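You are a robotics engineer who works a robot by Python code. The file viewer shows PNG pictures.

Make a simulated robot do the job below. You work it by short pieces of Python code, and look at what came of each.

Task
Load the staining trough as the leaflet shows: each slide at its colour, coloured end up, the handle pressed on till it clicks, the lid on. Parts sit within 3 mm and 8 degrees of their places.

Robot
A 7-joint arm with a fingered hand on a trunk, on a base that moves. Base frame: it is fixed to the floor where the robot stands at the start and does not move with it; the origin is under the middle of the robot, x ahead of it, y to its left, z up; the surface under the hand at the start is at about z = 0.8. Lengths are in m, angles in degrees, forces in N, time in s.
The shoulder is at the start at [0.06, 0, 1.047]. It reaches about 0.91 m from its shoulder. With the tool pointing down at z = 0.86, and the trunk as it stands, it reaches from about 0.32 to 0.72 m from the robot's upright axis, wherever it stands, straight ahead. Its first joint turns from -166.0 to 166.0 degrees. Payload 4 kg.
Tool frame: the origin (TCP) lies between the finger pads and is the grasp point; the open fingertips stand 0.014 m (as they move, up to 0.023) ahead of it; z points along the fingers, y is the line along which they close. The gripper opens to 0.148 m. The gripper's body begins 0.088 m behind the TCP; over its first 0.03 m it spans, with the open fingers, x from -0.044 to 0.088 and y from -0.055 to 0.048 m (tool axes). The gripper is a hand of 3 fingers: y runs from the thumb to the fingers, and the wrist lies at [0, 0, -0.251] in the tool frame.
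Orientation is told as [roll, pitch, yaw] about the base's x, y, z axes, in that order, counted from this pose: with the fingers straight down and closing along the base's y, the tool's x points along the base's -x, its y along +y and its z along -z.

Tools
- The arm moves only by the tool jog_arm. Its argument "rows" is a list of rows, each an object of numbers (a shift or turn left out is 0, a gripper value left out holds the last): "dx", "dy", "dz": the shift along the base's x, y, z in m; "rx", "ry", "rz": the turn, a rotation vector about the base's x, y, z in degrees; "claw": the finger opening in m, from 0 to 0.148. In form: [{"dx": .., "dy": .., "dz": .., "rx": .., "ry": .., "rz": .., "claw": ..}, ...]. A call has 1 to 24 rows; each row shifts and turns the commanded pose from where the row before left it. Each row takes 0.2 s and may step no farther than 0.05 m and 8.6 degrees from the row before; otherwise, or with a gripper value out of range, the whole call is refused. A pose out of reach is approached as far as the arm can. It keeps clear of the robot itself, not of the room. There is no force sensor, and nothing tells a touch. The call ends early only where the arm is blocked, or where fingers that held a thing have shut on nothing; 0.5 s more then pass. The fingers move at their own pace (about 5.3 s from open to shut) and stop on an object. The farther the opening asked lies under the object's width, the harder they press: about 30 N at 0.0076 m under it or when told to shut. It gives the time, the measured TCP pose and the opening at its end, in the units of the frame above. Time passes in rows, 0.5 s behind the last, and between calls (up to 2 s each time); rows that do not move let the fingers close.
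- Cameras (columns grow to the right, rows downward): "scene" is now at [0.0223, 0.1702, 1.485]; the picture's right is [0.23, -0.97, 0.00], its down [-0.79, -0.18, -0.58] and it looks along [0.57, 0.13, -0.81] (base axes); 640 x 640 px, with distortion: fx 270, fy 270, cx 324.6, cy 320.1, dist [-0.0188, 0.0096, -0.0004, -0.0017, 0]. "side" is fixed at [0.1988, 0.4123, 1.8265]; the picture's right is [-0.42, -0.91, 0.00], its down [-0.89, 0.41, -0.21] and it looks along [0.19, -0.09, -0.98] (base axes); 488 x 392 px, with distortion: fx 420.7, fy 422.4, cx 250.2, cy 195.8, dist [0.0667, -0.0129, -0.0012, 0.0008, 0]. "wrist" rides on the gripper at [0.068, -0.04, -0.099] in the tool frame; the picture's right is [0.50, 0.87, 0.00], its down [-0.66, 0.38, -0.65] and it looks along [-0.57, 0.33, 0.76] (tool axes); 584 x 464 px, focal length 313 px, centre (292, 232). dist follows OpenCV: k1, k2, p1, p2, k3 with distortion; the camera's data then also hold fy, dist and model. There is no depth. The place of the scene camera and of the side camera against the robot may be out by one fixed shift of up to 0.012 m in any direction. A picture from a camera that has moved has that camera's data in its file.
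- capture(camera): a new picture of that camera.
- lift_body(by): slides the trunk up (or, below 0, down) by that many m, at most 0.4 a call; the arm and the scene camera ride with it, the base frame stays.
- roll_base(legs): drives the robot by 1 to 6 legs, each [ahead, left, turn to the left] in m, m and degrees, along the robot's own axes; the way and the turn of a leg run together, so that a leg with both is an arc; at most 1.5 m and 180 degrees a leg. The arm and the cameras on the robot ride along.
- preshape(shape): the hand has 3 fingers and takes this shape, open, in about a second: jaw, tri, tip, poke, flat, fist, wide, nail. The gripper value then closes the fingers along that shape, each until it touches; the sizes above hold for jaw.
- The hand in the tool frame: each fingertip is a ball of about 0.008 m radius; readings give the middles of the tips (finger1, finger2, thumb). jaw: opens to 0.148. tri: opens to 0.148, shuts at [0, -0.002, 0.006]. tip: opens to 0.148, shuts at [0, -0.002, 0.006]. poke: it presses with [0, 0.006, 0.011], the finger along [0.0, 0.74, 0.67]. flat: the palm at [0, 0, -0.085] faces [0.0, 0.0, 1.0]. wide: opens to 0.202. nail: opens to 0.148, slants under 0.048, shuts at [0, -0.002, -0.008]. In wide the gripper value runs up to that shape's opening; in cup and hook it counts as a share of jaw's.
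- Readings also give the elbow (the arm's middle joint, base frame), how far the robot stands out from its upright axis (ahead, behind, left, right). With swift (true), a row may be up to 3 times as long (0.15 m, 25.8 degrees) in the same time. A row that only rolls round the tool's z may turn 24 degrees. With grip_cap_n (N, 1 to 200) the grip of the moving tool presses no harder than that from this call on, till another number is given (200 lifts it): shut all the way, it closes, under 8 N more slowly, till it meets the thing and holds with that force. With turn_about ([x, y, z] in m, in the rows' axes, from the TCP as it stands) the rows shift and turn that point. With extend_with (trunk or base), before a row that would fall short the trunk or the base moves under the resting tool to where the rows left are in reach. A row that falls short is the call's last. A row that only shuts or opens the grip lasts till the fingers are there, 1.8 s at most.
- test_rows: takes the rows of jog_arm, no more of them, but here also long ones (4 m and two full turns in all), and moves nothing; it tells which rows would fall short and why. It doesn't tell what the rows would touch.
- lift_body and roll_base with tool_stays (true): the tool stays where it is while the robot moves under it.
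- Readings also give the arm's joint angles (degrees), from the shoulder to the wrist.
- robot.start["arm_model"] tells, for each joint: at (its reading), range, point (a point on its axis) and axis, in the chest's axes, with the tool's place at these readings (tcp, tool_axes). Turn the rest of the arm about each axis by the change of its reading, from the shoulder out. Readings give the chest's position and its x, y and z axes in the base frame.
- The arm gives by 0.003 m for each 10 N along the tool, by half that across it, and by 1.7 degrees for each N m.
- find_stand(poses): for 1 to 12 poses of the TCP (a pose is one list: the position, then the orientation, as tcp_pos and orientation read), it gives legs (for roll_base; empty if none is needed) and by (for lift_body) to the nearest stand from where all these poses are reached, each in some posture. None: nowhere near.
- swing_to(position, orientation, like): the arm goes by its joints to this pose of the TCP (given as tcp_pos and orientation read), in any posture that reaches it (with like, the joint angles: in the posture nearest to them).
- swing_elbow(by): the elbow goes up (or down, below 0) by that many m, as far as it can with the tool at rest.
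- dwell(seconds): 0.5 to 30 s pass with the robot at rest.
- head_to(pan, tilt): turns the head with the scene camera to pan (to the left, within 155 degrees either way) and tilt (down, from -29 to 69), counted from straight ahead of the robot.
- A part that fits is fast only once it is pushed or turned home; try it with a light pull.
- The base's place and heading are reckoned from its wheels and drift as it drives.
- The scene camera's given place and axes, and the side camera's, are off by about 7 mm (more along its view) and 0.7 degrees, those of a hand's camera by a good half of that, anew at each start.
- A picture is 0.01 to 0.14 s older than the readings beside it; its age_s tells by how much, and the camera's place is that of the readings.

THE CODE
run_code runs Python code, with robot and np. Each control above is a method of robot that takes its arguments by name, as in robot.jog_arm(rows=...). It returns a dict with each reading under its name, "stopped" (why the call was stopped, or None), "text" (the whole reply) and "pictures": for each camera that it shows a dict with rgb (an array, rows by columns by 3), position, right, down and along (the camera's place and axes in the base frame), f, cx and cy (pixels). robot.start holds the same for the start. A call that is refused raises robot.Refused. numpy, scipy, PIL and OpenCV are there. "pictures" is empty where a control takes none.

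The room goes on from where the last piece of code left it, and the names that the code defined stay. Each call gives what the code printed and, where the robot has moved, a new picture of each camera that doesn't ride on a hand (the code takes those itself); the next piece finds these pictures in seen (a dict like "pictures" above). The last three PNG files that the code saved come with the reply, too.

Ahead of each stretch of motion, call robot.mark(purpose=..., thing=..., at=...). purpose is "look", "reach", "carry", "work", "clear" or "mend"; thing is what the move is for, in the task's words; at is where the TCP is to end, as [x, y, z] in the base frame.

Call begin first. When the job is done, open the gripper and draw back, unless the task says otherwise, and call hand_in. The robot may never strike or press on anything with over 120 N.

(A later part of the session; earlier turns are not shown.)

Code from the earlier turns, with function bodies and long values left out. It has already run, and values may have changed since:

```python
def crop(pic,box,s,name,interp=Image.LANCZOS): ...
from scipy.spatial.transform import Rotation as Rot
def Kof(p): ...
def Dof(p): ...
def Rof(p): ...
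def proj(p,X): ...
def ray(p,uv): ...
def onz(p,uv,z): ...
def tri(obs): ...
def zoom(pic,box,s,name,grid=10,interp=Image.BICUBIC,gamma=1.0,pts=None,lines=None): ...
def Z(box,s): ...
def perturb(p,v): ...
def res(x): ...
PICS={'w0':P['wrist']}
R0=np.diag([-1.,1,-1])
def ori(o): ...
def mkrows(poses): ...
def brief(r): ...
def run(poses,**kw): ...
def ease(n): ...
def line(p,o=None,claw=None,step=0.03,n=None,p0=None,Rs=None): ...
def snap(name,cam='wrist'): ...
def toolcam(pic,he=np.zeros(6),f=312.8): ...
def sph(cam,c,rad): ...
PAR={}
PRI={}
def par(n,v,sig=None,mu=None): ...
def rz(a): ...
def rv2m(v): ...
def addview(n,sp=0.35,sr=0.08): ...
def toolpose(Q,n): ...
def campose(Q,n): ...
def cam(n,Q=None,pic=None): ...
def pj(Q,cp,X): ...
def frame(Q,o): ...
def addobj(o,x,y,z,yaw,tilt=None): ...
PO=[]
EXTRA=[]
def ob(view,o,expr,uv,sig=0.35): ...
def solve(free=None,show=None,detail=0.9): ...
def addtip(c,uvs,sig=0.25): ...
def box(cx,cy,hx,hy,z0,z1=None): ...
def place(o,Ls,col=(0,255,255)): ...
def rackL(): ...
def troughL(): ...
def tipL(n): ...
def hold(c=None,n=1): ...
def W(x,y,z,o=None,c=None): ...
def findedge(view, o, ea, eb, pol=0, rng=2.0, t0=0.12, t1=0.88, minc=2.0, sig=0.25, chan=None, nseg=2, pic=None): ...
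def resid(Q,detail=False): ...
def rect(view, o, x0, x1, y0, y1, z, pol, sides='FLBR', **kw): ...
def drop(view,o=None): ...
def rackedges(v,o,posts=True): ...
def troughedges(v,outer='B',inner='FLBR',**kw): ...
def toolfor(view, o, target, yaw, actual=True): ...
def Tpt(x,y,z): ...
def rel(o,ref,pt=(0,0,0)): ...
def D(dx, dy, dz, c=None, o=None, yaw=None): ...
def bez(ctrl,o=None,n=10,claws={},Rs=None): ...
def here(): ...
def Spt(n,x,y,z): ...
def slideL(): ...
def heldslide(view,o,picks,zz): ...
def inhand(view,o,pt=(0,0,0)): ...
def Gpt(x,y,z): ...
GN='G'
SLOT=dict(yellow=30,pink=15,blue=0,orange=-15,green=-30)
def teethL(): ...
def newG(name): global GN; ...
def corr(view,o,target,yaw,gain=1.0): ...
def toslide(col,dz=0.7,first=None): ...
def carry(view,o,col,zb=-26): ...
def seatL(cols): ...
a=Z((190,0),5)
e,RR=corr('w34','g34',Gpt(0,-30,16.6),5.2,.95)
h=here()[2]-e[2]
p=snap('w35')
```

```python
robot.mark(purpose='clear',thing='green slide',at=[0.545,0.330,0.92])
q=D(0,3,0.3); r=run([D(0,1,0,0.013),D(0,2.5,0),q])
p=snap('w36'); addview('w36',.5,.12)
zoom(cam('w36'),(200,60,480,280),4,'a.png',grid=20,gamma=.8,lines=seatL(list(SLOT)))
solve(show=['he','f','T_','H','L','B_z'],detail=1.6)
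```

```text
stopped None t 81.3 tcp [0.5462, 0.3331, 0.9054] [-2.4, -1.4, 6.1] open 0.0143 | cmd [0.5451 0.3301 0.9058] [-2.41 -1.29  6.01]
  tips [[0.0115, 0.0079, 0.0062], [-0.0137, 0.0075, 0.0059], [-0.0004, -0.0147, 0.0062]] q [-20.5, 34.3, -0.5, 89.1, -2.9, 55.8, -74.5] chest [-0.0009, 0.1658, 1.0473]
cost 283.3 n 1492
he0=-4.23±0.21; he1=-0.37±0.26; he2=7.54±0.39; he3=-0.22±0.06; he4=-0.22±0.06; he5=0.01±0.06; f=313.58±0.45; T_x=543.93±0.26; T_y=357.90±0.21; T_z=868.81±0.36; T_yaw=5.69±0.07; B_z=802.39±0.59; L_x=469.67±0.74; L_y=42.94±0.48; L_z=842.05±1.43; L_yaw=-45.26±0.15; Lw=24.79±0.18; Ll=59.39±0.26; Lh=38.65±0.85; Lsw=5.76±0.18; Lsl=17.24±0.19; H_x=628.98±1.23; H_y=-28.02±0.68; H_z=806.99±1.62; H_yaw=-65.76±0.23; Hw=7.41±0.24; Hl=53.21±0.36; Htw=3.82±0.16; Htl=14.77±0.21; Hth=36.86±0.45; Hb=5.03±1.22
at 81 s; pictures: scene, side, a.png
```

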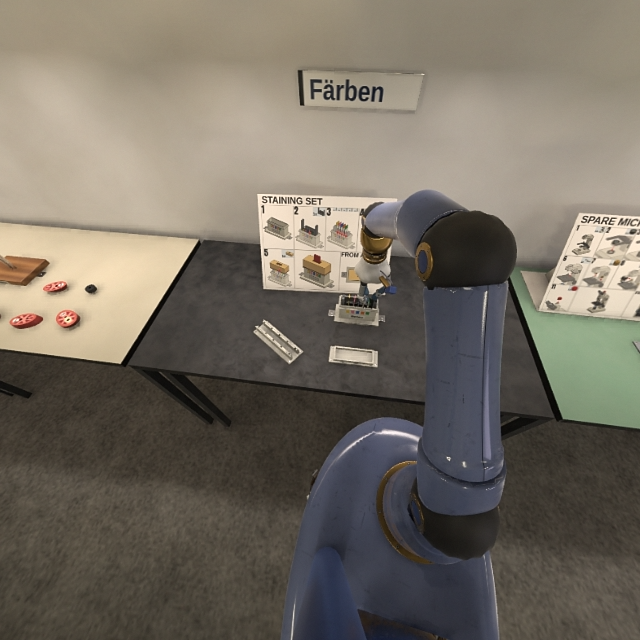

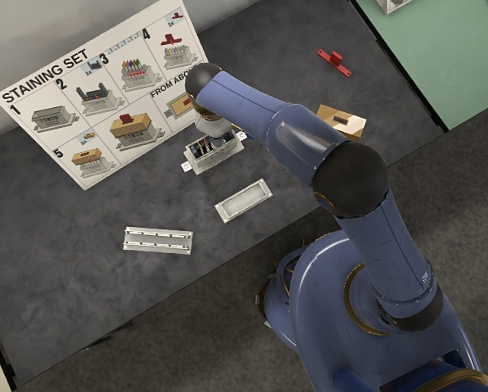

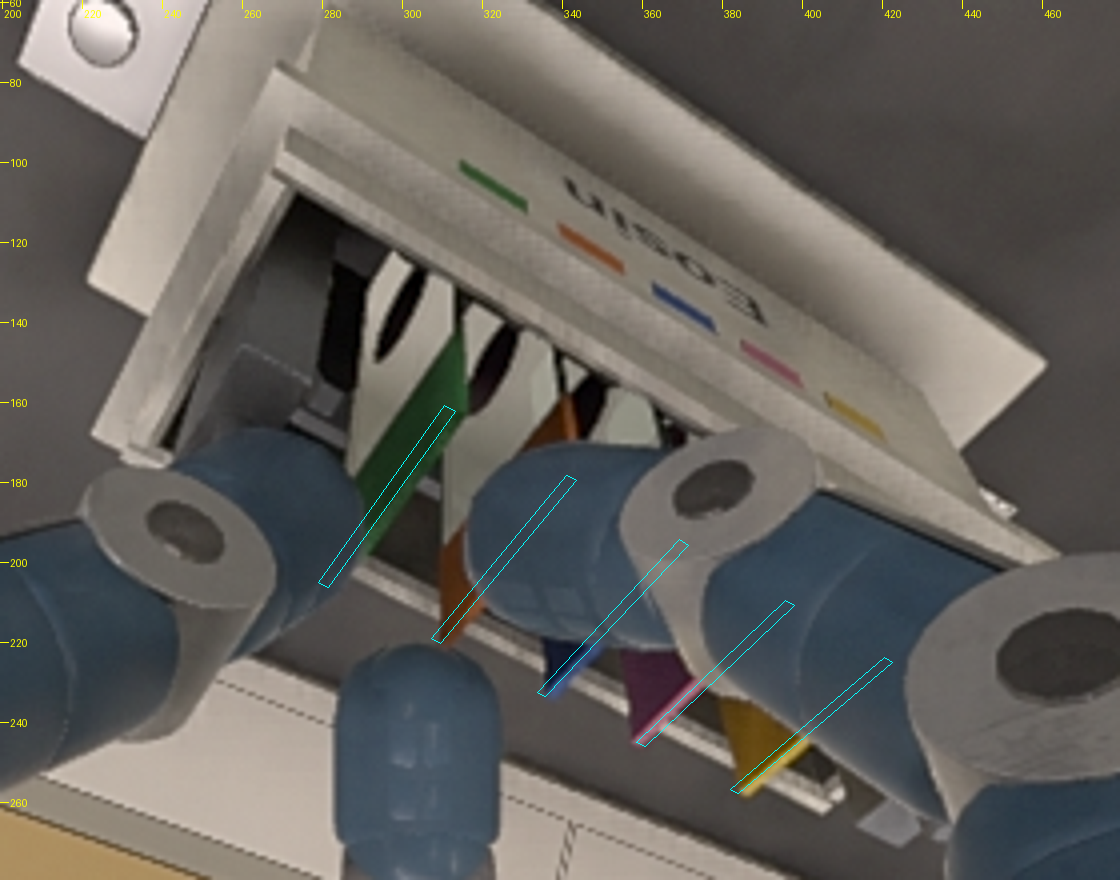

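```python
def Hpt(x,y,z,o='H'):
    t,R=frame(PAR,o); return t+R@np.array([x,y,z],float)
g=Hpt(-5.5,0,36.9+42); print(g)
s0=here()
ps=bez([s0,s0+[0,0,45],g+[0,0,50],g],24.24,14,{1:0.030})
print(np.array([q[0]*1000 for q in ps]).round(0).tolist())
print(robot.test_rows(rows=mkrows(ps+[W(*(g-[0,0,52]),24.24),W(*(g+[0,0,30]),24.24),W(545,357,945,95.3),W(545,357,910,95.3)]))['text'])
robot.mark(purpose='reach',thing='handle',at=list(Hpt(-5,0,29)/1000))
r=run(ps)
p=snap('w37'); addview('w37',.6,.12)
def handleL(): Q=PAR; return box(0,0,Q['Hw'],Q['Hl'],0,-Q['Hb'])+box(0,0,Q['Htw'],Q['Htl'],0,Q['Hth'])
zoom(cam('w37'),(0,0,584,464),2,'a.png',grid=50,lines=place('H',handleL()))
zoom(cam('w37'),(220,30,390,220),7,'b.png',grid=10,gamma=.8)
```

```text
[626.72366992 -23.00790502 885.89109071]
[[547.0, 320.0, 918.0], [552.0, 300.0, 924.0], [558.0, 276.0, 929.0], [564.0, 248.0, 931.0], [571.0, 217.0, 932.0], [579.0, 185.0, 933.0], [586.0, 152.0, 931.0], [594.0, 119.0, 929.0], [601.0, 86.0, 926.0], [608.0, 56.0, 921.0], [615.0, 28.0, 916.0], [620.0, 4.0, 908.0], [625.0, -14.0, 899.0], [627.0, -23.0, 886.0]]
every row is in reach
fingertips at the last pose, as now bent (base frame): [[0.538, 0.346, 0.905], [0.536, 0.371, 0.905], [0.56, 0.36, 0.905]]
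stopped None t 84.6 tcp [0.628, -0.0217, 0.8865] [0.2, -0.1, 24.2] open 0.0306 | cmd [ 0.6267 -0.023   0.8859] [ 0.    0.   24.24]
  tips [[0.0195, 0.0119, 0.0068], [-0.0202, 0.0115, 0.0064], [-0.0003, -0.0229, 0.0057]] q [19.1, 51.4, 1.6, 61.3, -1.2, 67.3, -132.0] chest [-0.0009, 0.1657, 1.0473]
at 85 s; pictures: scene, side, a.png, b.png
```

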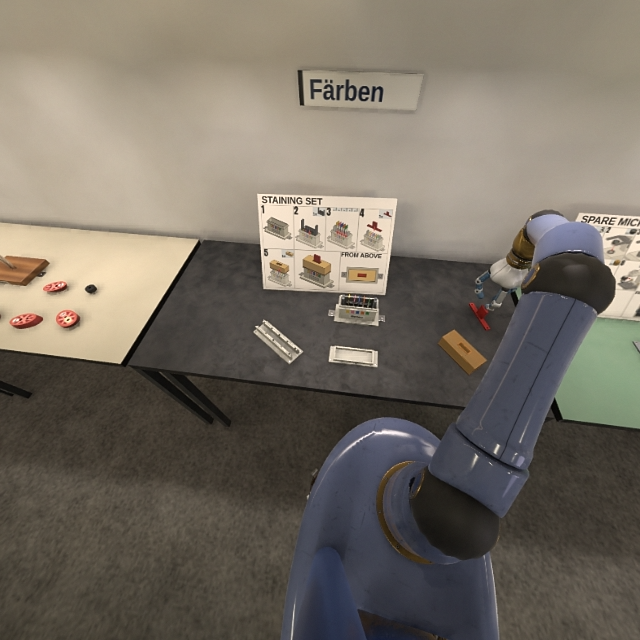

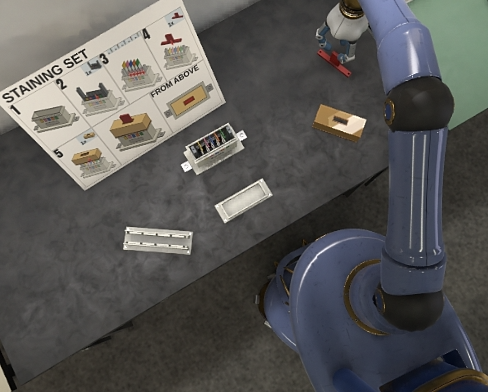

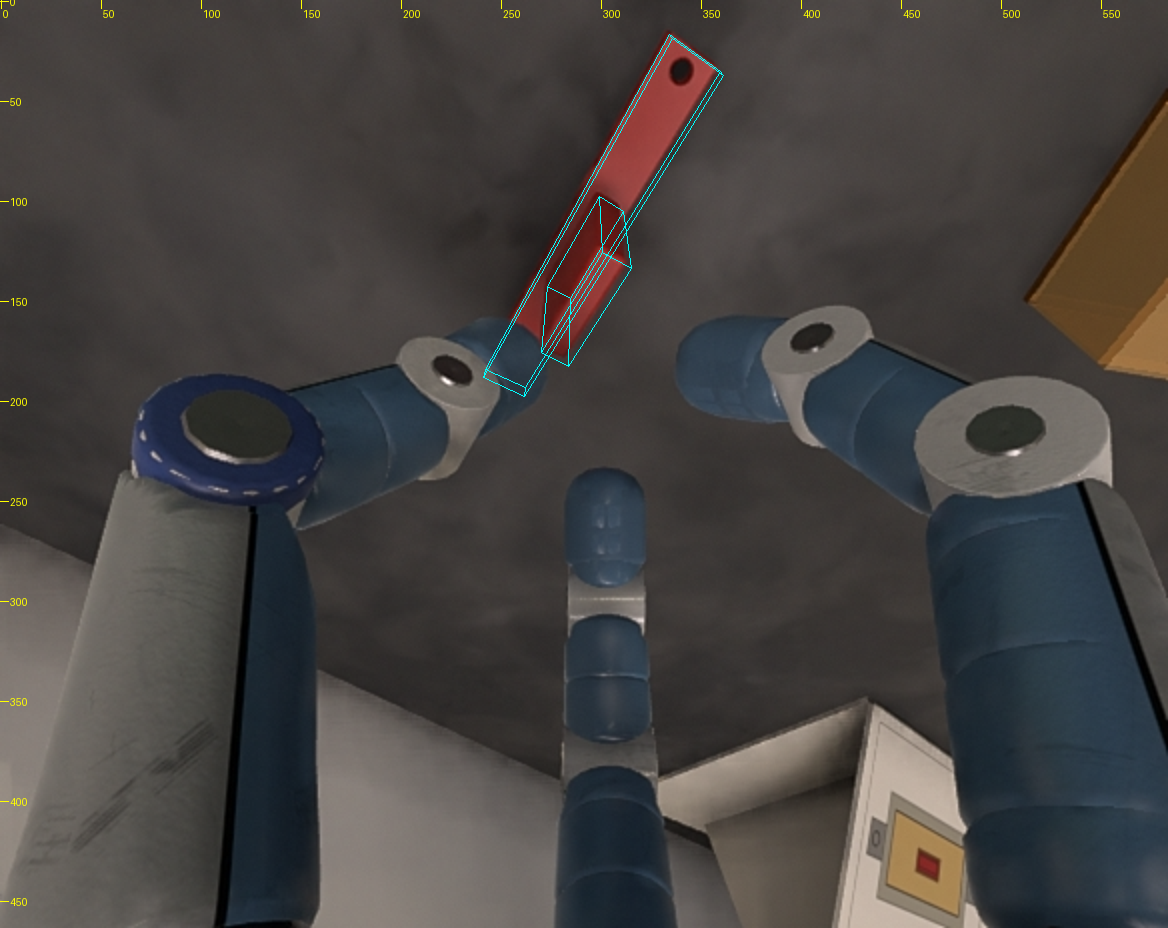

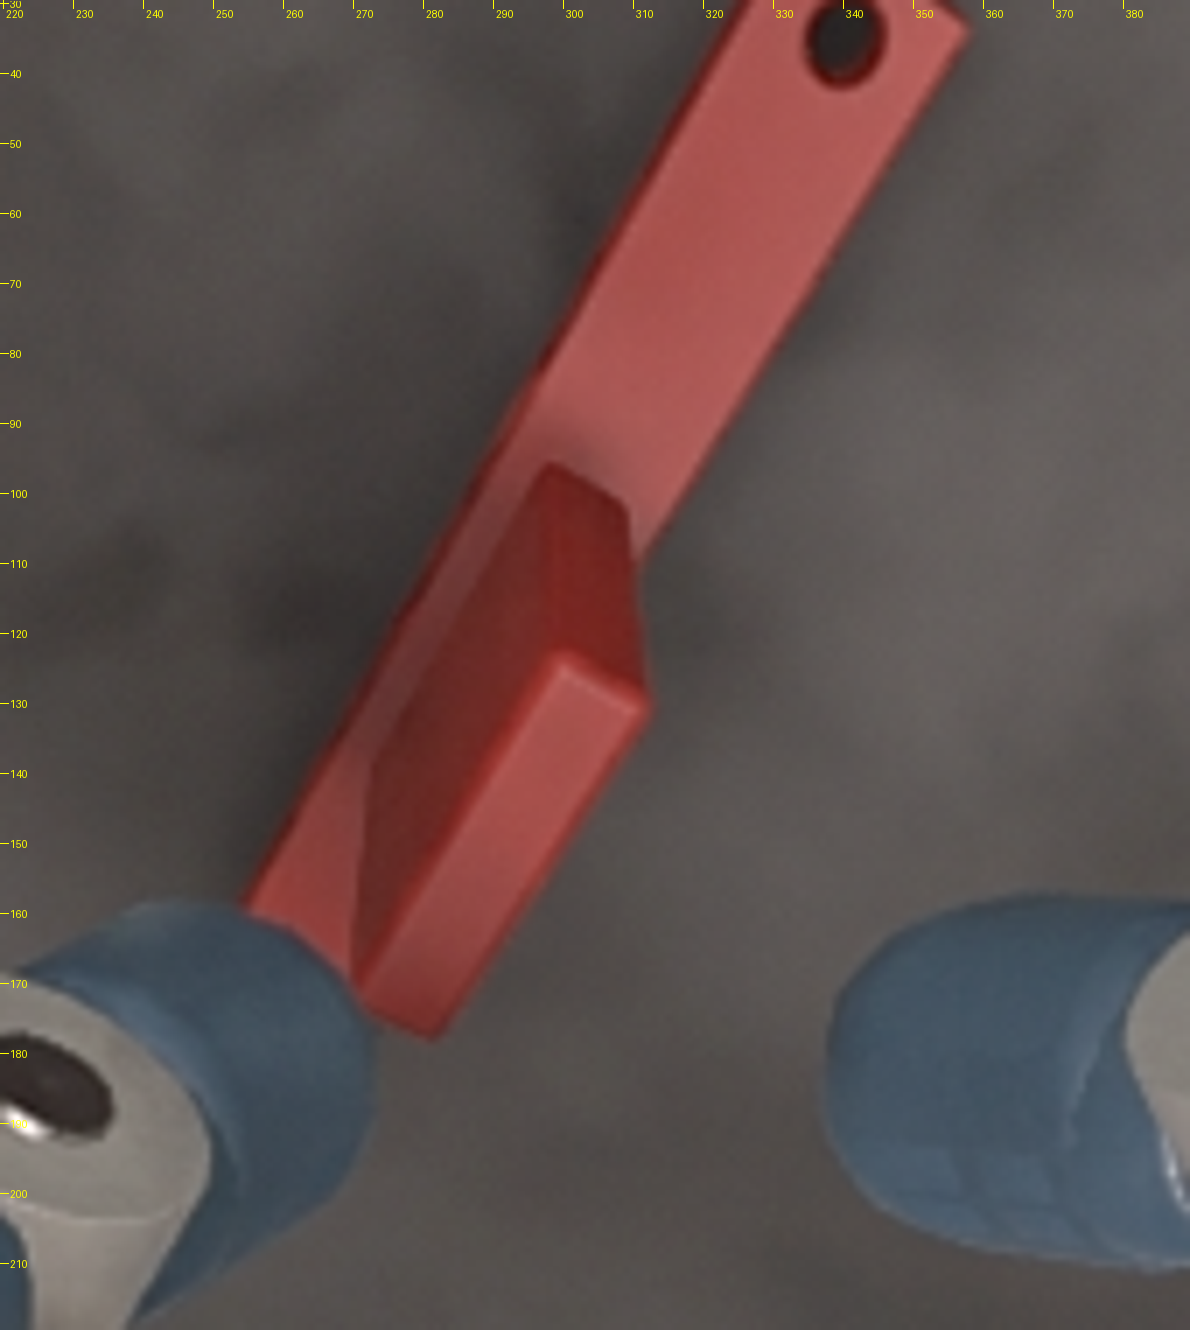

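```python
a=Z((220,30),7);b=Z((0,0),2)
for ex,q in [('-Hw,-Hl,0',(972,31)),('0,-(Rpo+Rpi)/2,0',(845,41)),('Htw,-Htl,0',(550,458)),('-Htw,-Htl,0',(627,505)),('Htw,-Htl,Hth',(560,647)),('-Htw,-Htl,Hth',(655,700)),('-Htw,Htl,Hth',(437,1047)),('Htw,Htl,0',(371,765))]: ob('w37','H',ex,a(*q),.4)
ob('w37','H','Hw,-Hl,0',b(670,37),.8)
ob('w37','L','Lw,Ll,-Lh',b(1025,300),.8);ob('w37','L','Lw,Ll,0',b(1103,369),.8)
par('table',799.5,1.0)
EXTRA.append(lambda Q:np.array([(Q['H_z']-Q['Hb']-Q['table'])/.1,(Q['L_z']-Q['Lh']-Q['table'])/.1]))
solve(['H','w37','L','table','w0_','w1_'],detail=1.4)
RED=[1,-.5,-.5]
print(findedge('w37','H','Hw,-Hl,-Hb','Hw,30,-Hb',chan=RED),findedge('w37','H','Hw,-Hl,0','Hw,-20,0',pol=0,chan=[0,1,1],rng=1.5),findedge('w37','H','-Hw,-Hl,0','-Hw,-18,0',chan=RED))
solve(['H','w37','L','table','w0_','w1_'],detail=1.4,show=['H','w37','L','table'])
```

```text
cost 300.2 n 1523
  res w37 H Hw,-Hl,0 [-0.6 -2.1]
w0_0=-0.24±0.66; w0_1=-2.02±0.63; w0_2=0.36±0.46; w0_3=0.04±0.07; w0_4=-0.05±0.08; w0_5=-0.09±0.06; w1_0=0.01±0.33; w1_1=0.16±0.27; w1_2=0.07±0.32; w1_3=0.06±0.04; w1_4=-0.02±0.05; w1_5=-0.02±0.03; L_x=470.41±0.33; L_y=42.80±0.23; L_z=840.05±0.64; L_yaw=-45.27±0.14; Lw=24.88±0.16; Ll=59.68±0.17; Lh=39.26±0.55; Lsw=5.79±0.19; Lsl=17.34±0.18; H_x=629.60±0.50; H_y=-28.42±0.29; H_z=805.69±0.70; H_yaw=-65.71±0.16; Hw=7.13±0.16; Hl=52.95±0.20; Htw=3.66±0.08; Htl=14.72±0.10; Hth=37.07±0.35; Hb=4.91±0.64; w37_0=0.66±0.45; w37_1=0.93±0.39; w37_2=0.61±0.51; w37_3=0.04±0.11; w37_4=-0.01±0.11; w37_5=0.06±0.10; table=800.78±0.72
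2 2 2
cost 302.0 n 1529
  res w37 H Hw,-Hl,0 [-0.1 -1.8]
L_x=470.39±0.33; L_y=42.80±0.23; L_z=840.07±0.64; L_yaw=-45.26±0.14; Lw=24.87±0.16; Ll=59.67±0.17; Lh=39.40±0.52; Lsw=5.79±0.19; Lsl=17.33±0.18; H_x=629.61±0.50; H_y=-28.44±0.29; H_z=805.69±0.68; H_yaw=-65.81±0.14; Hw=6.94±0.06; Hl=52.94±0.20; Htw=3.67±0.08; Htl=14.71±0.10; Hth=37.06±0.34; Hb=5.04±0.53; w37_0=0.66±0.45; w37_1=0.91±0.38; w37_2=0.64±0.51; w37_3=0.05±0.11; w37_4=-0.01±0.11; w37_5=0.08±0.10; table=800.66±0.69
at 85 s; pictures: none, as the robot has not moved
```

```python
def off(view): return toolpose(PAR,view)[0]-1000*PICS[view]['cmd']['p']
print(off('w37'))
g=Hpt(-4.3,0,29)-0.8*off('w37'); print(g)
r=run([W(*(g+[0,.5,dz]),24.2) for dz in[43,29,15]]+[W(*(g+[0,0,5]),24.2),W(*g,24.2)])
p=snap('w38'); addview('w38',.6,.12)
zoom(cam('w38'),(190,40,430,280),5,'a.png',grid=20,gamma=.8,lines=place('H',handleL())+tipL('w38'))
```

```text
[1.20606603 1.63562053 1.17464313]
[626.8827663  -25.82201569 833.75096112]
stopped None t 86.1 tcp [0.6272, -0.0227, 0.8334] [0.1, -0.1, 24.2] open 0.0306 | cmd [ 0.6269 -0.0258  0.8338] [ 0.   0.  24.2]
  tips [[0.0195, 0.0119, 0.0068], [-0.0202, 0.0115, 0.0064], [-0.0003, -0.0229, 0.0057]] q [18.3, 55.2, -0.4, 63.8, 0.4, 61.0, -133.0] chest [-0.0004, 0.1651, 1.0471]
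at 86 s; pictures: scene, side, a.png
```

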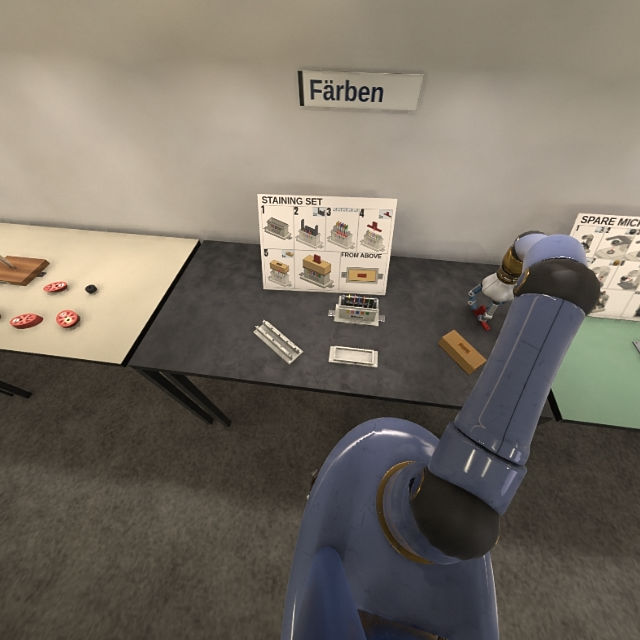

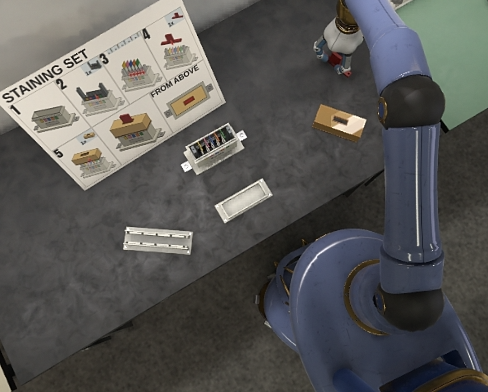

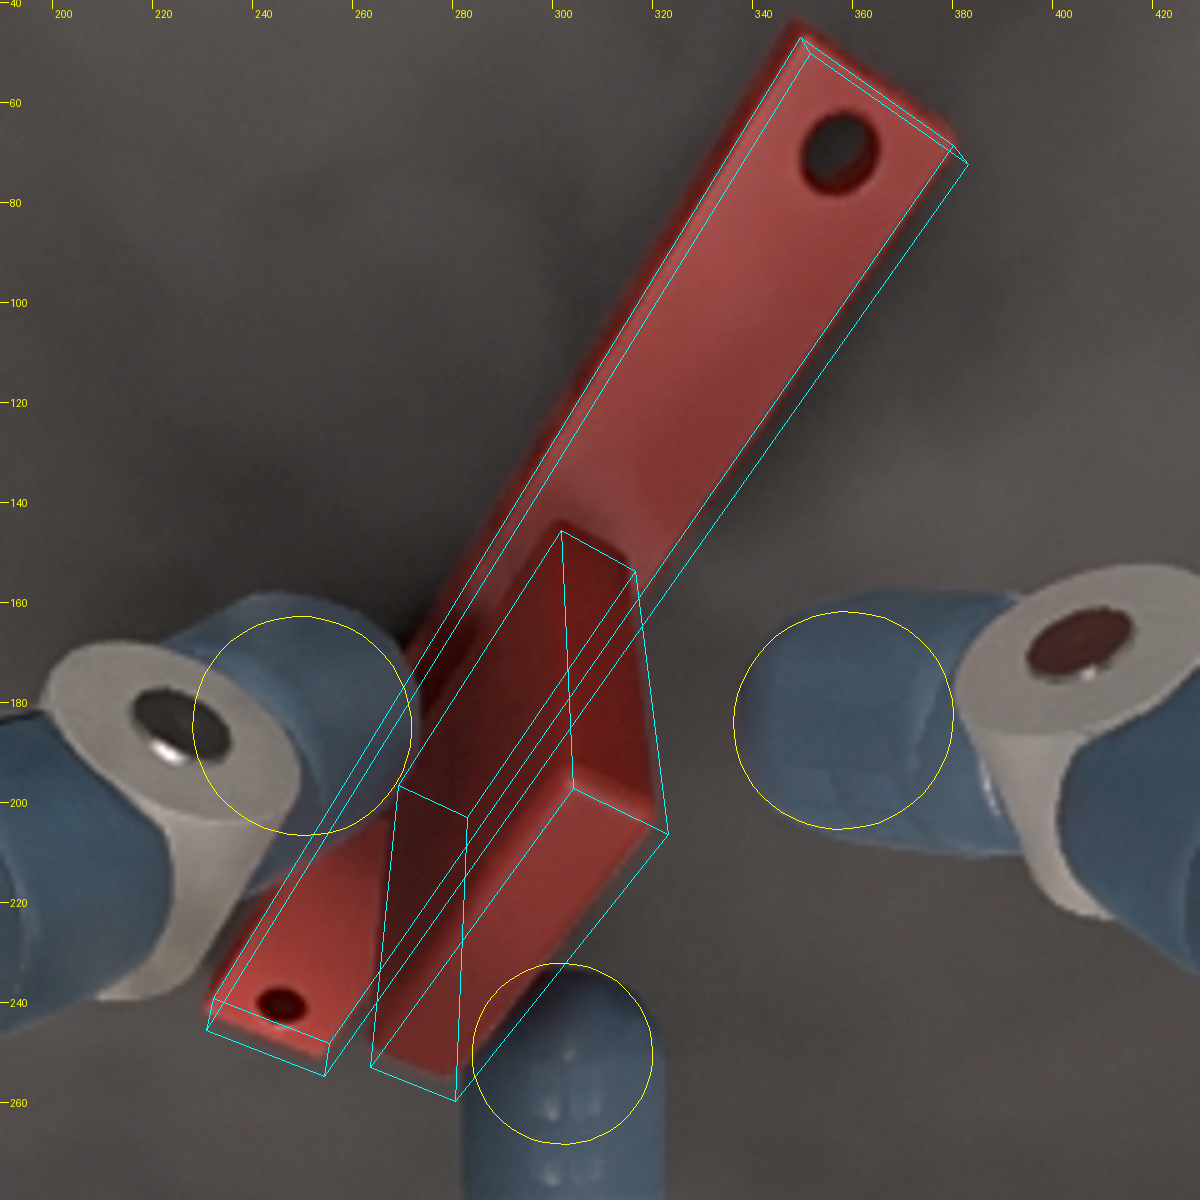

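```python
a=Z((190,40),5)
HP=['0,-(Rpo+Rpi)/2,0','0,(Rpo+Rpi)/2,0','-Hw,-Hl,0','Hw,-Hl,-Hb','Hw,Hl,0','-Hw,Hl,0','Htw,-Htl,0','-Htw,-Htl,0','Htw,-Htl,Hth','-Htw,-Htl,Hth','Htw,Htl,Hth','-Htw,Htl,Hth']
PO[:]=[e for e in PO if not(e[0]=='w37' and e[2]=='Hw,-Hl,0')]
for ex,q in zip(HP,[(840,153),(282,1005),(961,142),(791,17),(201,1016),(320,1061),(556,517),(629,556),(566,763),(660,808),(363,1043),(448,1078)]): ob('w38','H',ex,a(*q),.3 if 'Rp' in ex else .5)
solve(['H','w37','w38','L','table','w0_','w1_'],detail=1.4,show=['H','w38','table'])
print(inhand('w38','H'),off('w38'))
g=Hpt(-3.4,0,29)-off('w38'); print(g-here())
g[2]=here()[2]
ps=[W(*((g+here())/2),None,0.0)]+[W(*g)]*6
r=run(ps,grip_cap_n=28)
p=snap('w39'); addview('w39',.6,.12)
zoom(cam('w39'),(190,40,430,280),5,'a.png',grid=20,gamma=.8)
```

```text
cost 311.0 n 1557
H_x=629.66±0.37; H_y=-28.63±0.27; H_z=805.42±0.48; H_yaw=-65.82±0.11; Hw=6.95±0.06; Hl=52.91±0.13; Htw=3.65±0.06; Htl=14.65±0.07; Hth=36.95±0.22; Hb=4.98±0.46; table=800.44±0.56; w38_0=0.34±0.36; w38_1=1.10±0.30; w38_2=0.85±0.44; w38_3=-0.01±0.11; w38_4=-0.03±0.10; w38_5=0.01±0.10
(array([  0.26,  -5.83, -29.03]), array([-5.000e-02,  6.000e-02, -9.004e+01])) [0.11112828 2.39187094 0.69687087]
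[ 1.2724768  -2.09633059 -0.03262171]
stopped None t 87.7 tcp [0.6288, -0.0256, 0.8338] [0.1, -0.1, 24.2] open 0.0117 | cmd [ 0.6282 -0.0279  0.8338] [ 0.   0.  24.2]
  tips [[0.0054, 0.0061, 0.003], [-0.0059, 0.0057, 0.0032], [0.0, -0.0126, 0.0047]] q [18.5, 55.4, -0.4, 63.4, 0.4, 61.1, -133.2] chest [-0.0004, 0.1651, 1.0471]
at 88 s; pictures: scene, side, a.png
```

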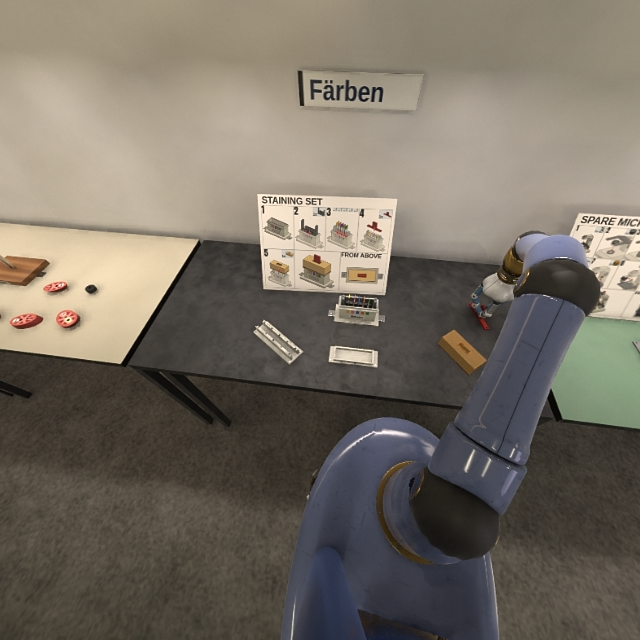

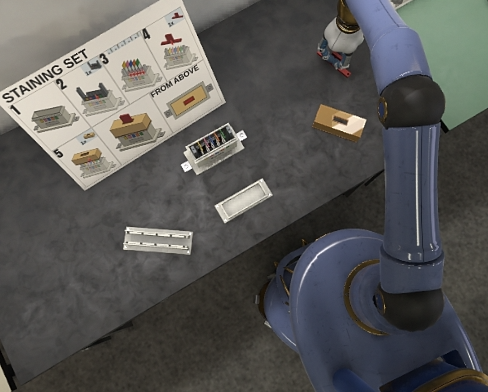

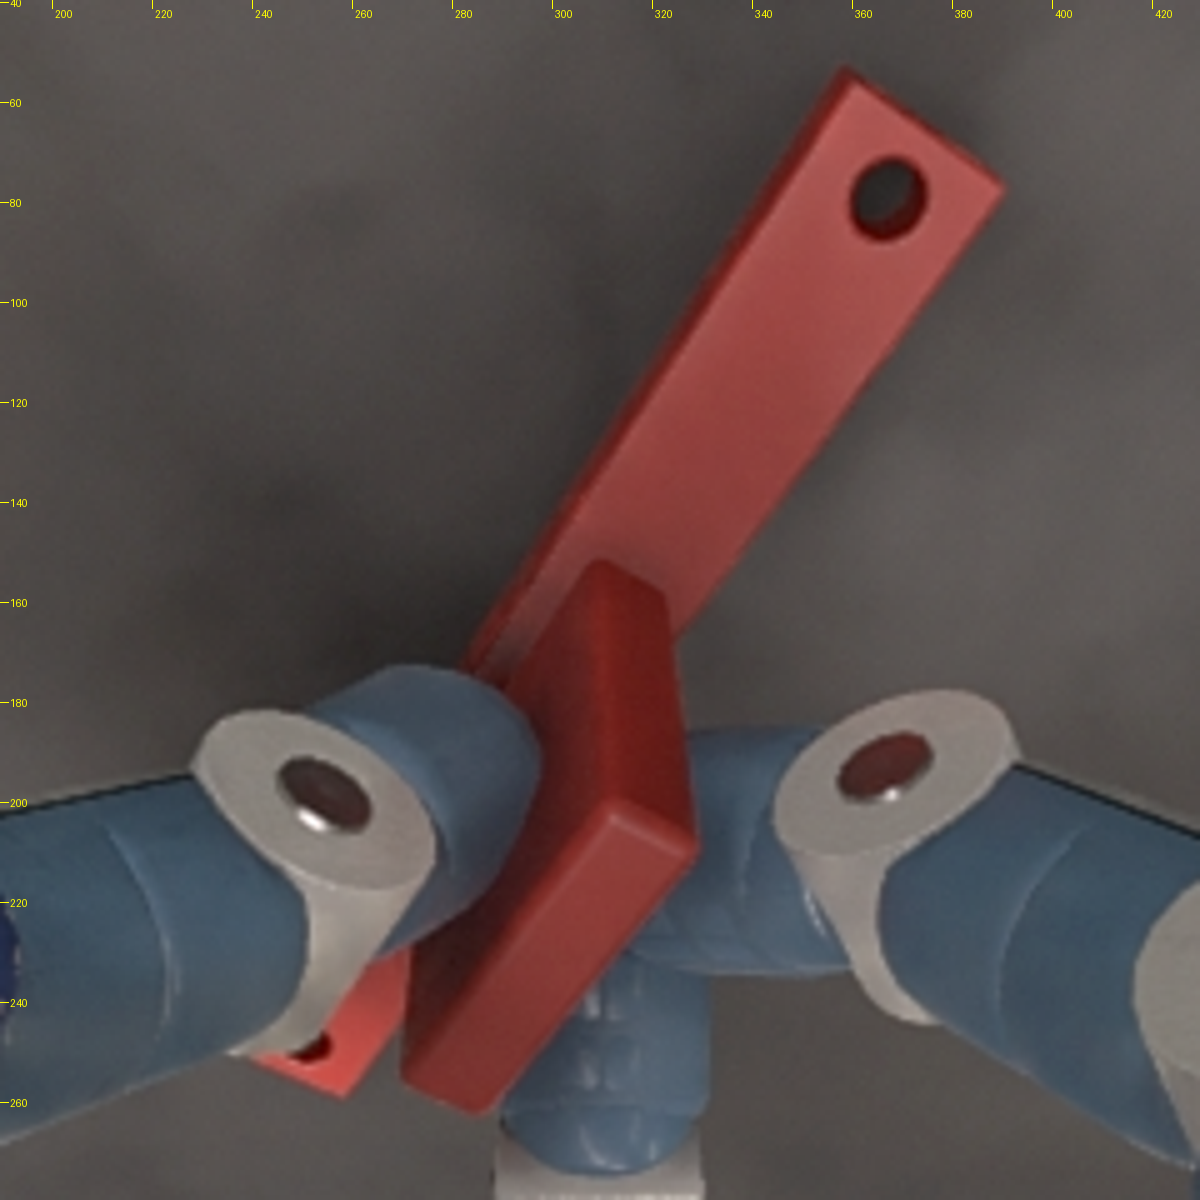

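```python
def heldhandle(view,o,picks,zz,like):
    t,R=toolpose(PAR,view); c=t+R@[0,-3.5,29]; yaw=Rot.from_matrix(R@R0).as_euler('xyz',degrees=True)[2]-90
    addobj(o,*c,yaw,tilt=3)
    for ex,q in zip(HP,picks):
        if q: ob(view,o,ex,zz(*q),.3 if ex==HP[0] else .5)
heldhandle('w39','h39',[(889,199),(306,1045),(1008,188),(844,62),None,(346,1099),(598,555),(668,594),(613,798),(704,846),(399,1079),(486,1118)],a,None)
solve(['h39'],detail=1.4); print(inhand('w39','h39'))
pp,RR=toolfor('w39','h39',Gpt(0,0,17.5),5.2); e=pp*1000-[0,1,0]; print(e,RR.as_euler('xyz',degrees=True))
robot.mark(purpose='carry',thing='handle',at=list(pp-[0,0,.012]))
s0=here()
ps=bez([s0,s0+[0,0,110],e+[10,-90,35],e+[0,0,35],e],RR,17)
print(np.array([q[0]*1000 for q in ps]).round(0).tolist())
print(robot.test_rows(rows=mkrows(ps))['text'])
r=run(ps)
p=snap('w40'); addview('w40',.7,.15)
zoom(cam('w40'),(170,0,470,290),5,'a.png',grid=20,gamma=.8)
zoom(cam('w40'),(0,0,584,464),2,'b.png',grid=50,lines=place('T',troughL())+place(GN,rackL()[:4],(255,0,255)))
```

```text
cost 315.2 n 1591
h39_x=629.25±0.07; h39_y=-28.10±0.12; h39_z=807.47±0.19; h39_yaw=-66.29±0.12; h39_rx=1.17±0.16; h39_ry=1.50±0.20
(array([  0.66,  -1.82, -26.45]), array([  2.02,   0.26, -90.48]))
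[541.06211867 355.85090531 931.68713092] [-1.44691414  1.12484905 95.67872952]
[[628.0, -26.0, 849.0], [625.0, -17.0, 866.0], [621.0, -2.0, 883.0], [616.0, 19.0, 898.0], [610.0, 44.0, 911.0], [603.0, 71.0, 921.0], [596.0, 101.0, 931.0], [588.0, 132.0, 938.0], [581.0, 163.0, 945.0], [574.0, 195.0, 949.0], [567.0, 225.0, 953.0], [560.0, 255.0, 955.0], [554.0, 283.0, 956.0], [549.0, 309.0, 955.0], [545.0, 331.0, 952.0], [542.0, 349.0, 945.0], [541.0, 356.0, 932.0]]
every row is in reach
fingertips at the last pose, as now bent (base frame): [[0.536, 0.352, 0.929], [0.535, 0.363, 0.929], [0.553, 0.358, 0.928]]
stopped None t 91.6 tcp [0.5424, 0.3582, 0.9327] [-1.5, 1.2, 95.5] open 0.0116 | cmd [0.5411 0.3559 0.9317] [-1.45  1.12 95.68]
  tips [[0.0054, 0.0061, 0.003], [-0.0059, 0.0057, 0.0032], [0.0, -0.0126, 0.0047]] q [-9.3, 34.3, 19.2, 86.1, -14.1, 60.8, -153.4] chest [-0.0006, 0.1653, 1.0455]
at 92 s; pictures: scene, side, a.png, b.png
```

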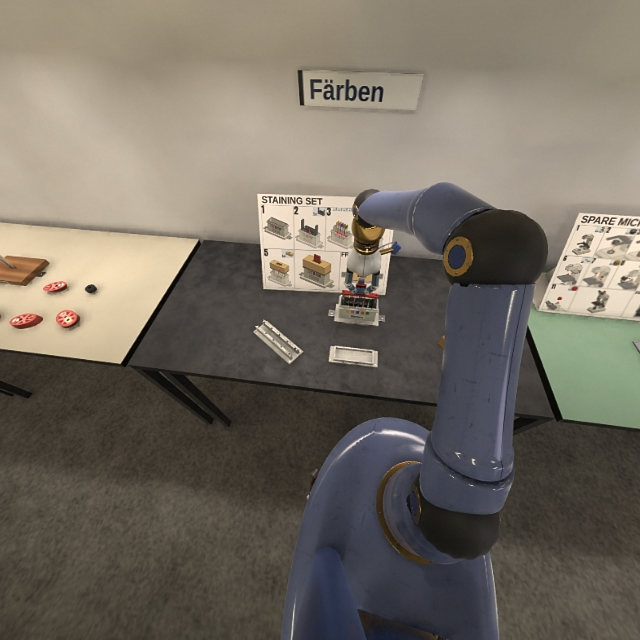

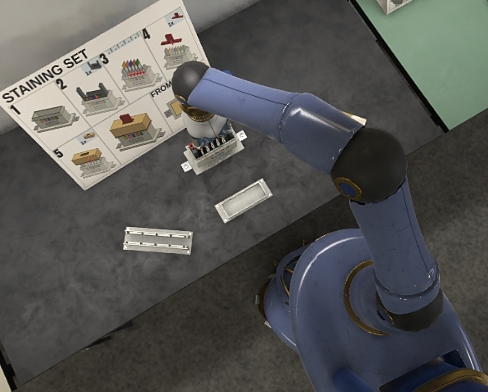

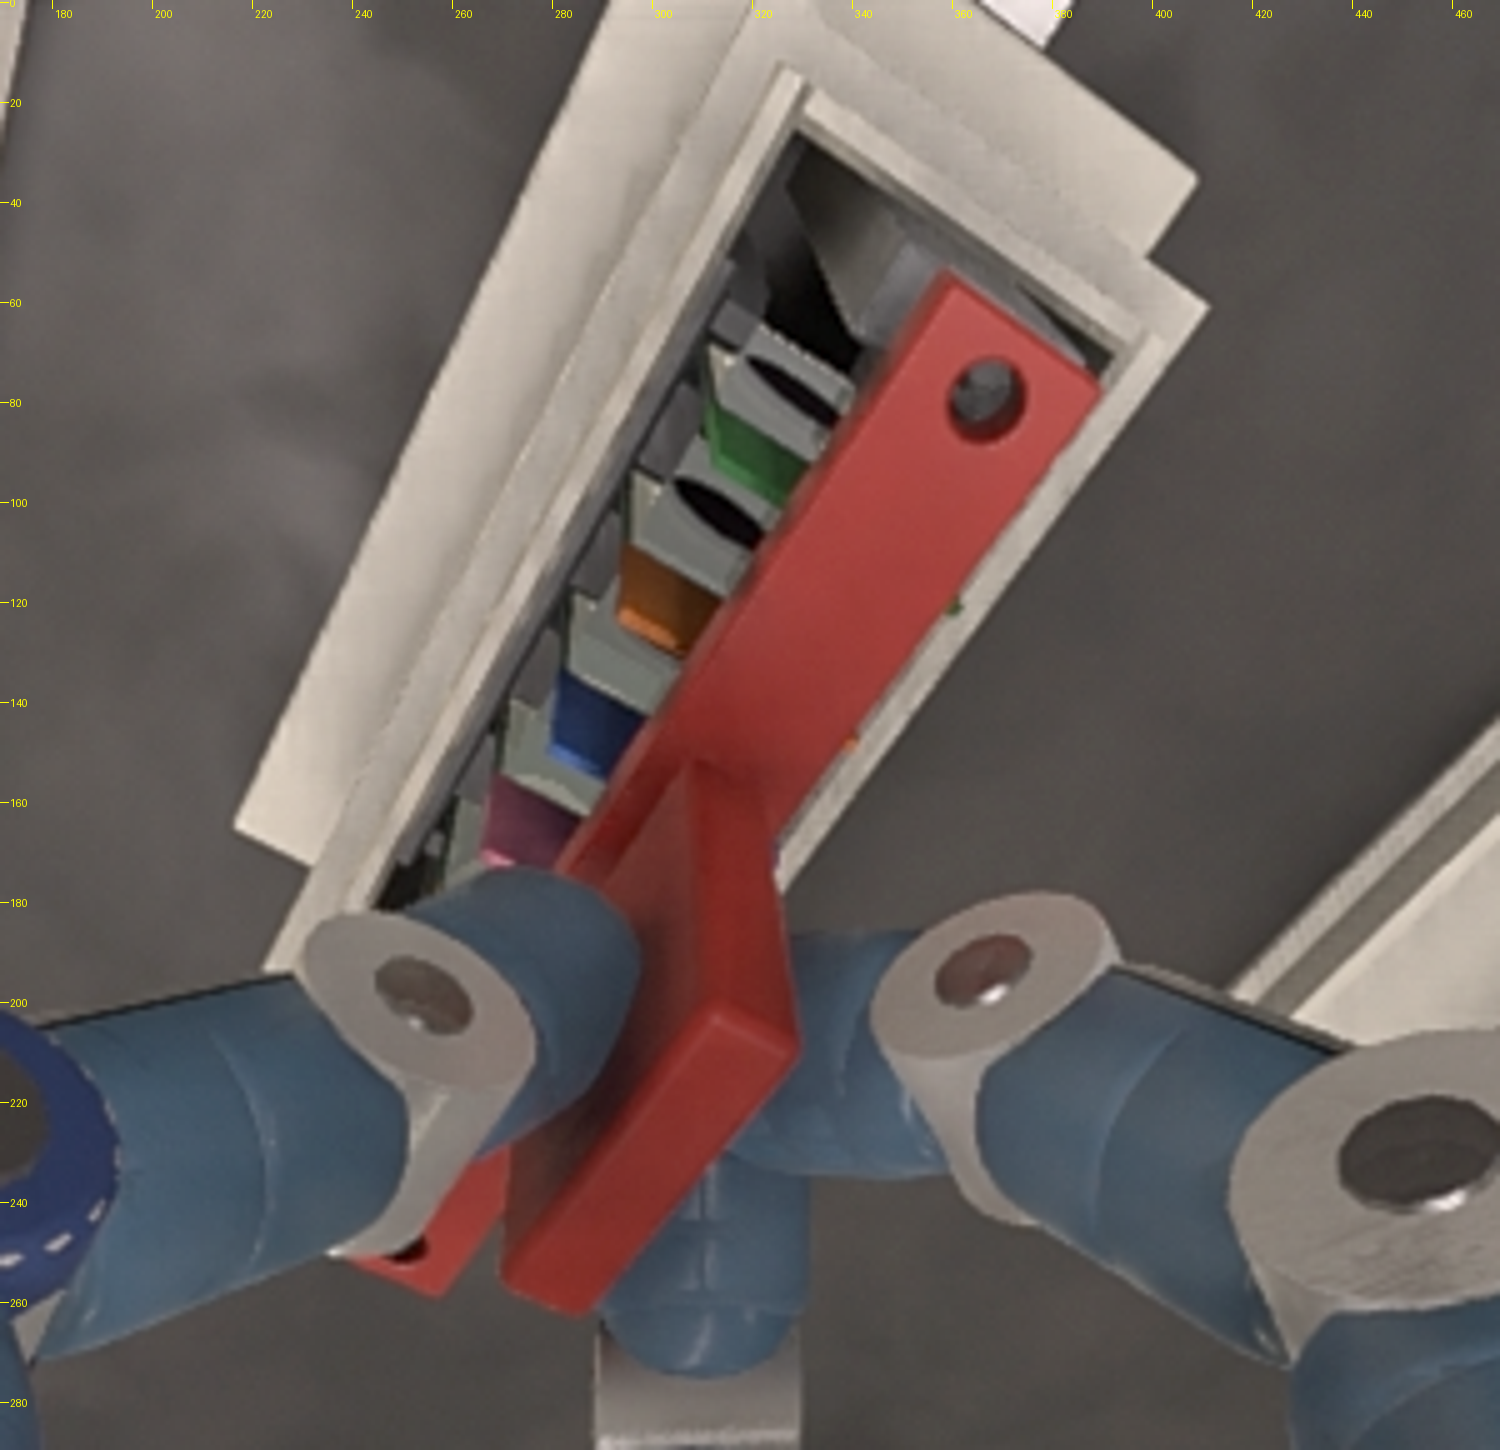

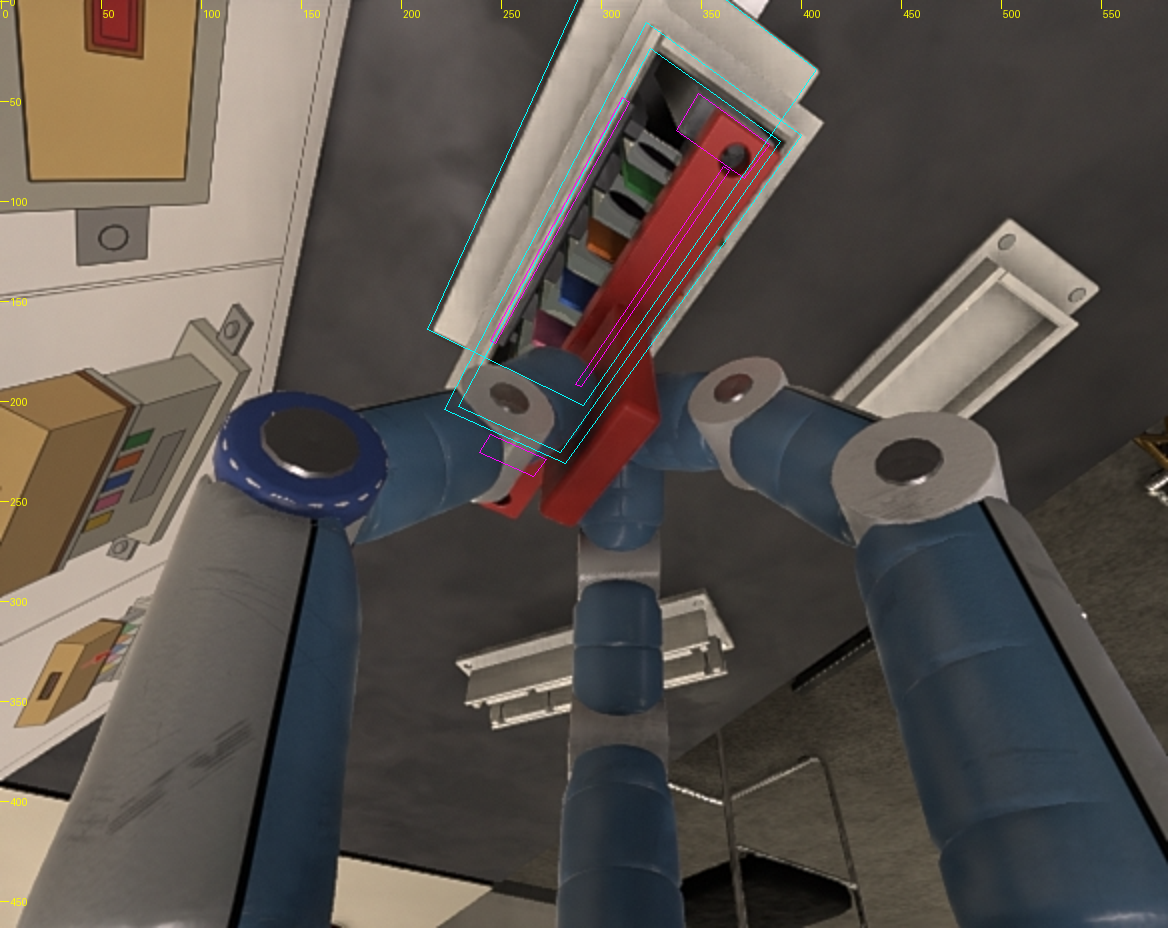

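```python
a=Z((170,0),5);b=Z((0,0),2); newG('G6')
for k,s in zip(['x','y','yaw'],[.3,.3,.15]): PRI['G6_'+k]=(PAR['G4_'+k],s)
for ex,q in [('-Tbw,-Tbl,Tbz',(1201,180)),('Tbw,Tbl,Tbz',(232,827)),('-Tfw,-Tfl,Tfz',(1212,307))]: ob('w40','T',ex,a(*q),.4)
for ex,q in [('Bw,-Bl,0',(1008,221)),('-Bw,-Bl,0',(1100,290)),('Bsw,-Bsl,Bsz',(1007,242)),('-Bsw,-Bsl,Bsz',(1077,295))]: ob('w40','B',ex,b(*q),.6)
for ex,q in [('Rpw,-Rpo,0',(910,239)),('Rpw,-Rpi,0',(855,331))]: ob('w40',GN,ex,a(*q),.6)
heldhandle('w40','h40',[(987,400),(404,1247),(1104,389),(943,265),None,(441,1299),(693,757),(763,796),(714,1003),(804,1050),(497,1280),(584,1319)],a,None)
for i in range(3): PRI[f'w40_{i}']=(0,1.0)
solve(['w40','h40',GN],detail=1.4,show=['w40'])
print(findedge('w40','T','Tbw,-50,Tbz','Tbw,Tbl,Tbz',pol=1,nseg=3),findedge('w40','T','-Tfw,10,Tfz','-Tfw,-Tfl,Tfz',pol=1,nseg=3),findedge('w40','T','-Tbw,-Tbl,Tbz','-12,-Tbl,Tbz',pol=1))
print(findedge('w40','h40','-Hw,-Hl,0','-Hw,-18,0',chan=RED),findedge('w40','h40','Hw,-Hl,-Hb','Hw,0,-Hb',chan=RED))
solve(detail=1.4,show=['w40','he','f','T_',GN,'h40','Hb','table'])
print(inhand('w40','h40'),off('w40'),rel(GN,'T'))
for y in(-48,48): print(rel('h40',GN,(0,y,-5)))
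zoom(cam('w40'),(320,30,410,120),12,'a.png',grid=10,gamma=.7,pts=np.array([Gpt(0,-48,6.5),Gpt(0,-48,0)]),lines=place(GN,rackL()[:1],(255,0,255)))
```

```text
cost 327.7 n 1647
w40_0=1.69±0.25; w40_1=0.47±0.22; w40_2=0.53±0.39; w40_3=-0.05±0.10; w40_4=-0.04±0.10; w40_5=-0.03±0.07
3 3 2
2 1
cost 322.3 n 1658
he0=-4.24±0.20; he1=-0.34±0.25; he2=7.28±0.36; he3=-0.21±0.05; he4=-0.23±0.05; he5=0.05±0.05; f=313.19±0.37; T_x=543.74±0.20; T_y=357.75±0.18; T_z=868.85±0.32; T_yaw=5.64±0.06; Hb=4.90±0.37; table=800.49±0.56; w40_0=1.41±0.35; w40_1=0.43±0.29; w40_2=0.46±0.35; w40_3=-0.03±0.10; w40_4=-0.07±0.11; w40_5=-0.05±0.07; G6_x=543.63±0.25; G6_y=357.21±0.21; G6_z=887.78±0.10; G6_yaw=5.26±0.15; h40_x=545.89±0.29; h40_y=358.01±0.24; h40_z=906.49±0.49; h40_yaw=4.87±0.15; h40_rx=-0.01±0.22; h40_ry=-0.55±0.24
(array([  0.74,  -2.16, -26.23]), array([  1.68,  -0.11, -90.67])) [2.00223297 1.67407139 0.97291199] (array([-0.17, -0.53, 18.93]), array([ 0.  ,  0.  , -0.38]))
(array([  2.05, -47.41,  13.72]), array([-0.01, -0.55, -0.39]))
(array([ 2.7 , 48.59, 13.7 ]), array([-0.01, -0.55, -0.39]))
at 92 s; pictures: a.png
```

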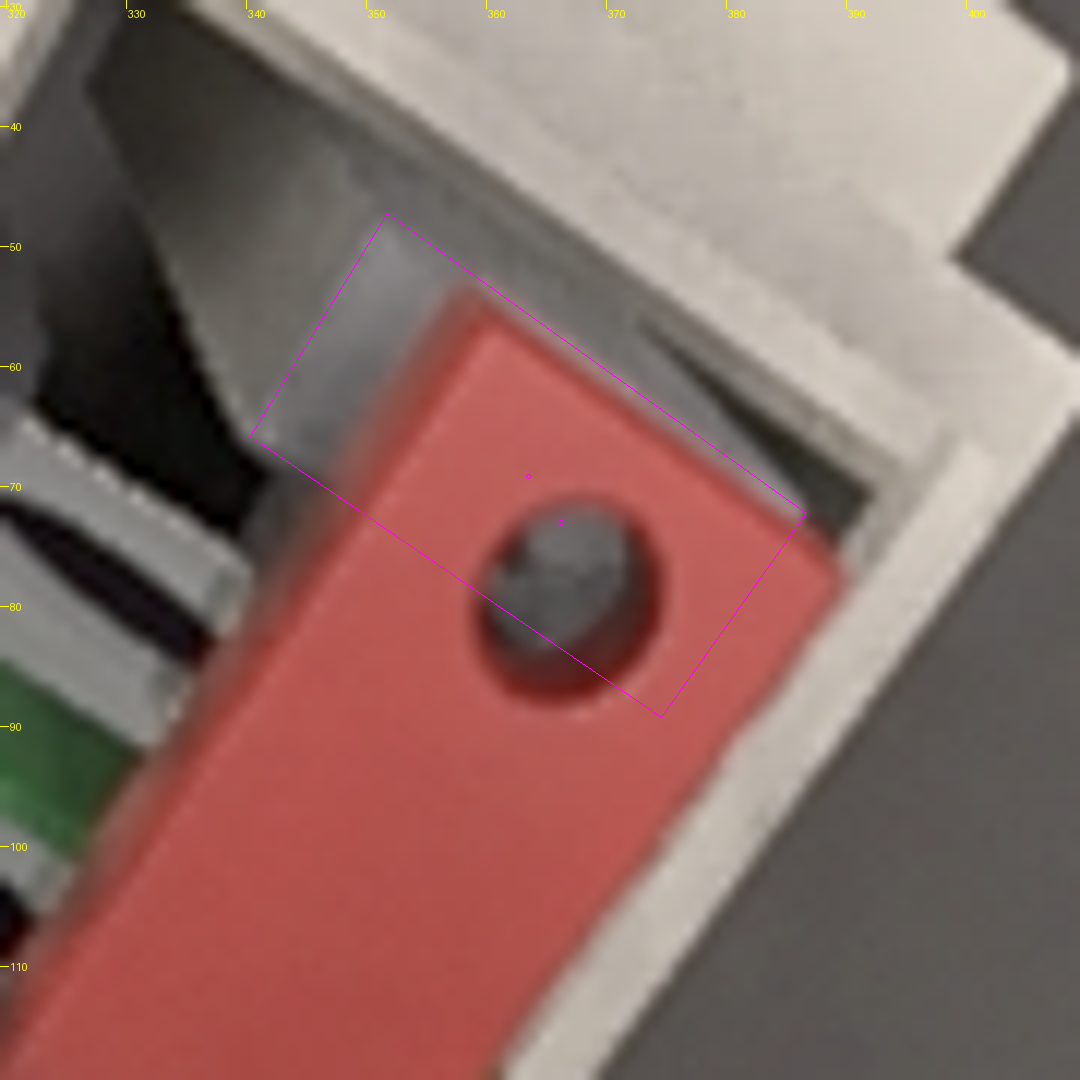

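```python
e,RR=corr('w40','h40',Gpt(0,0,12.0),5.25,1.0)
h=here()[2]-e[2]
r=run([W(*(e+[0,0,dz]),RR) for dz in [h-2,1.5,0]])
p=snap('w41'); addview('w41',1.0,.15)
zoom(cam('w41'),(170,0,470,290),5,'a.png',grid=20,gamma=.8)
```

```text
corr [-2.01 -0.8  -6.68] [-0.04  0.55  0.38]
stopped None t 92.5 tcp [0.5401, 0.3562, 0.926] [-1.0, 1.3, 95.9] open 0.0116 | cmd [0.5391 0.3551 0.925 ] [-0.9   1.11 96.07]
  tips [[0.0054, 0.0061, 0.003], [-0.0059, 0.0057, 0.0032], [0.0, -0.0126, 0.0047]] q [-9.1, 34.7, 19.3, 86.8, -14.2, 60.2, -153.8] chest [-0.0006, 0.1653, 1.0455]
at 93 s; pictures: scene, side, a.png
```

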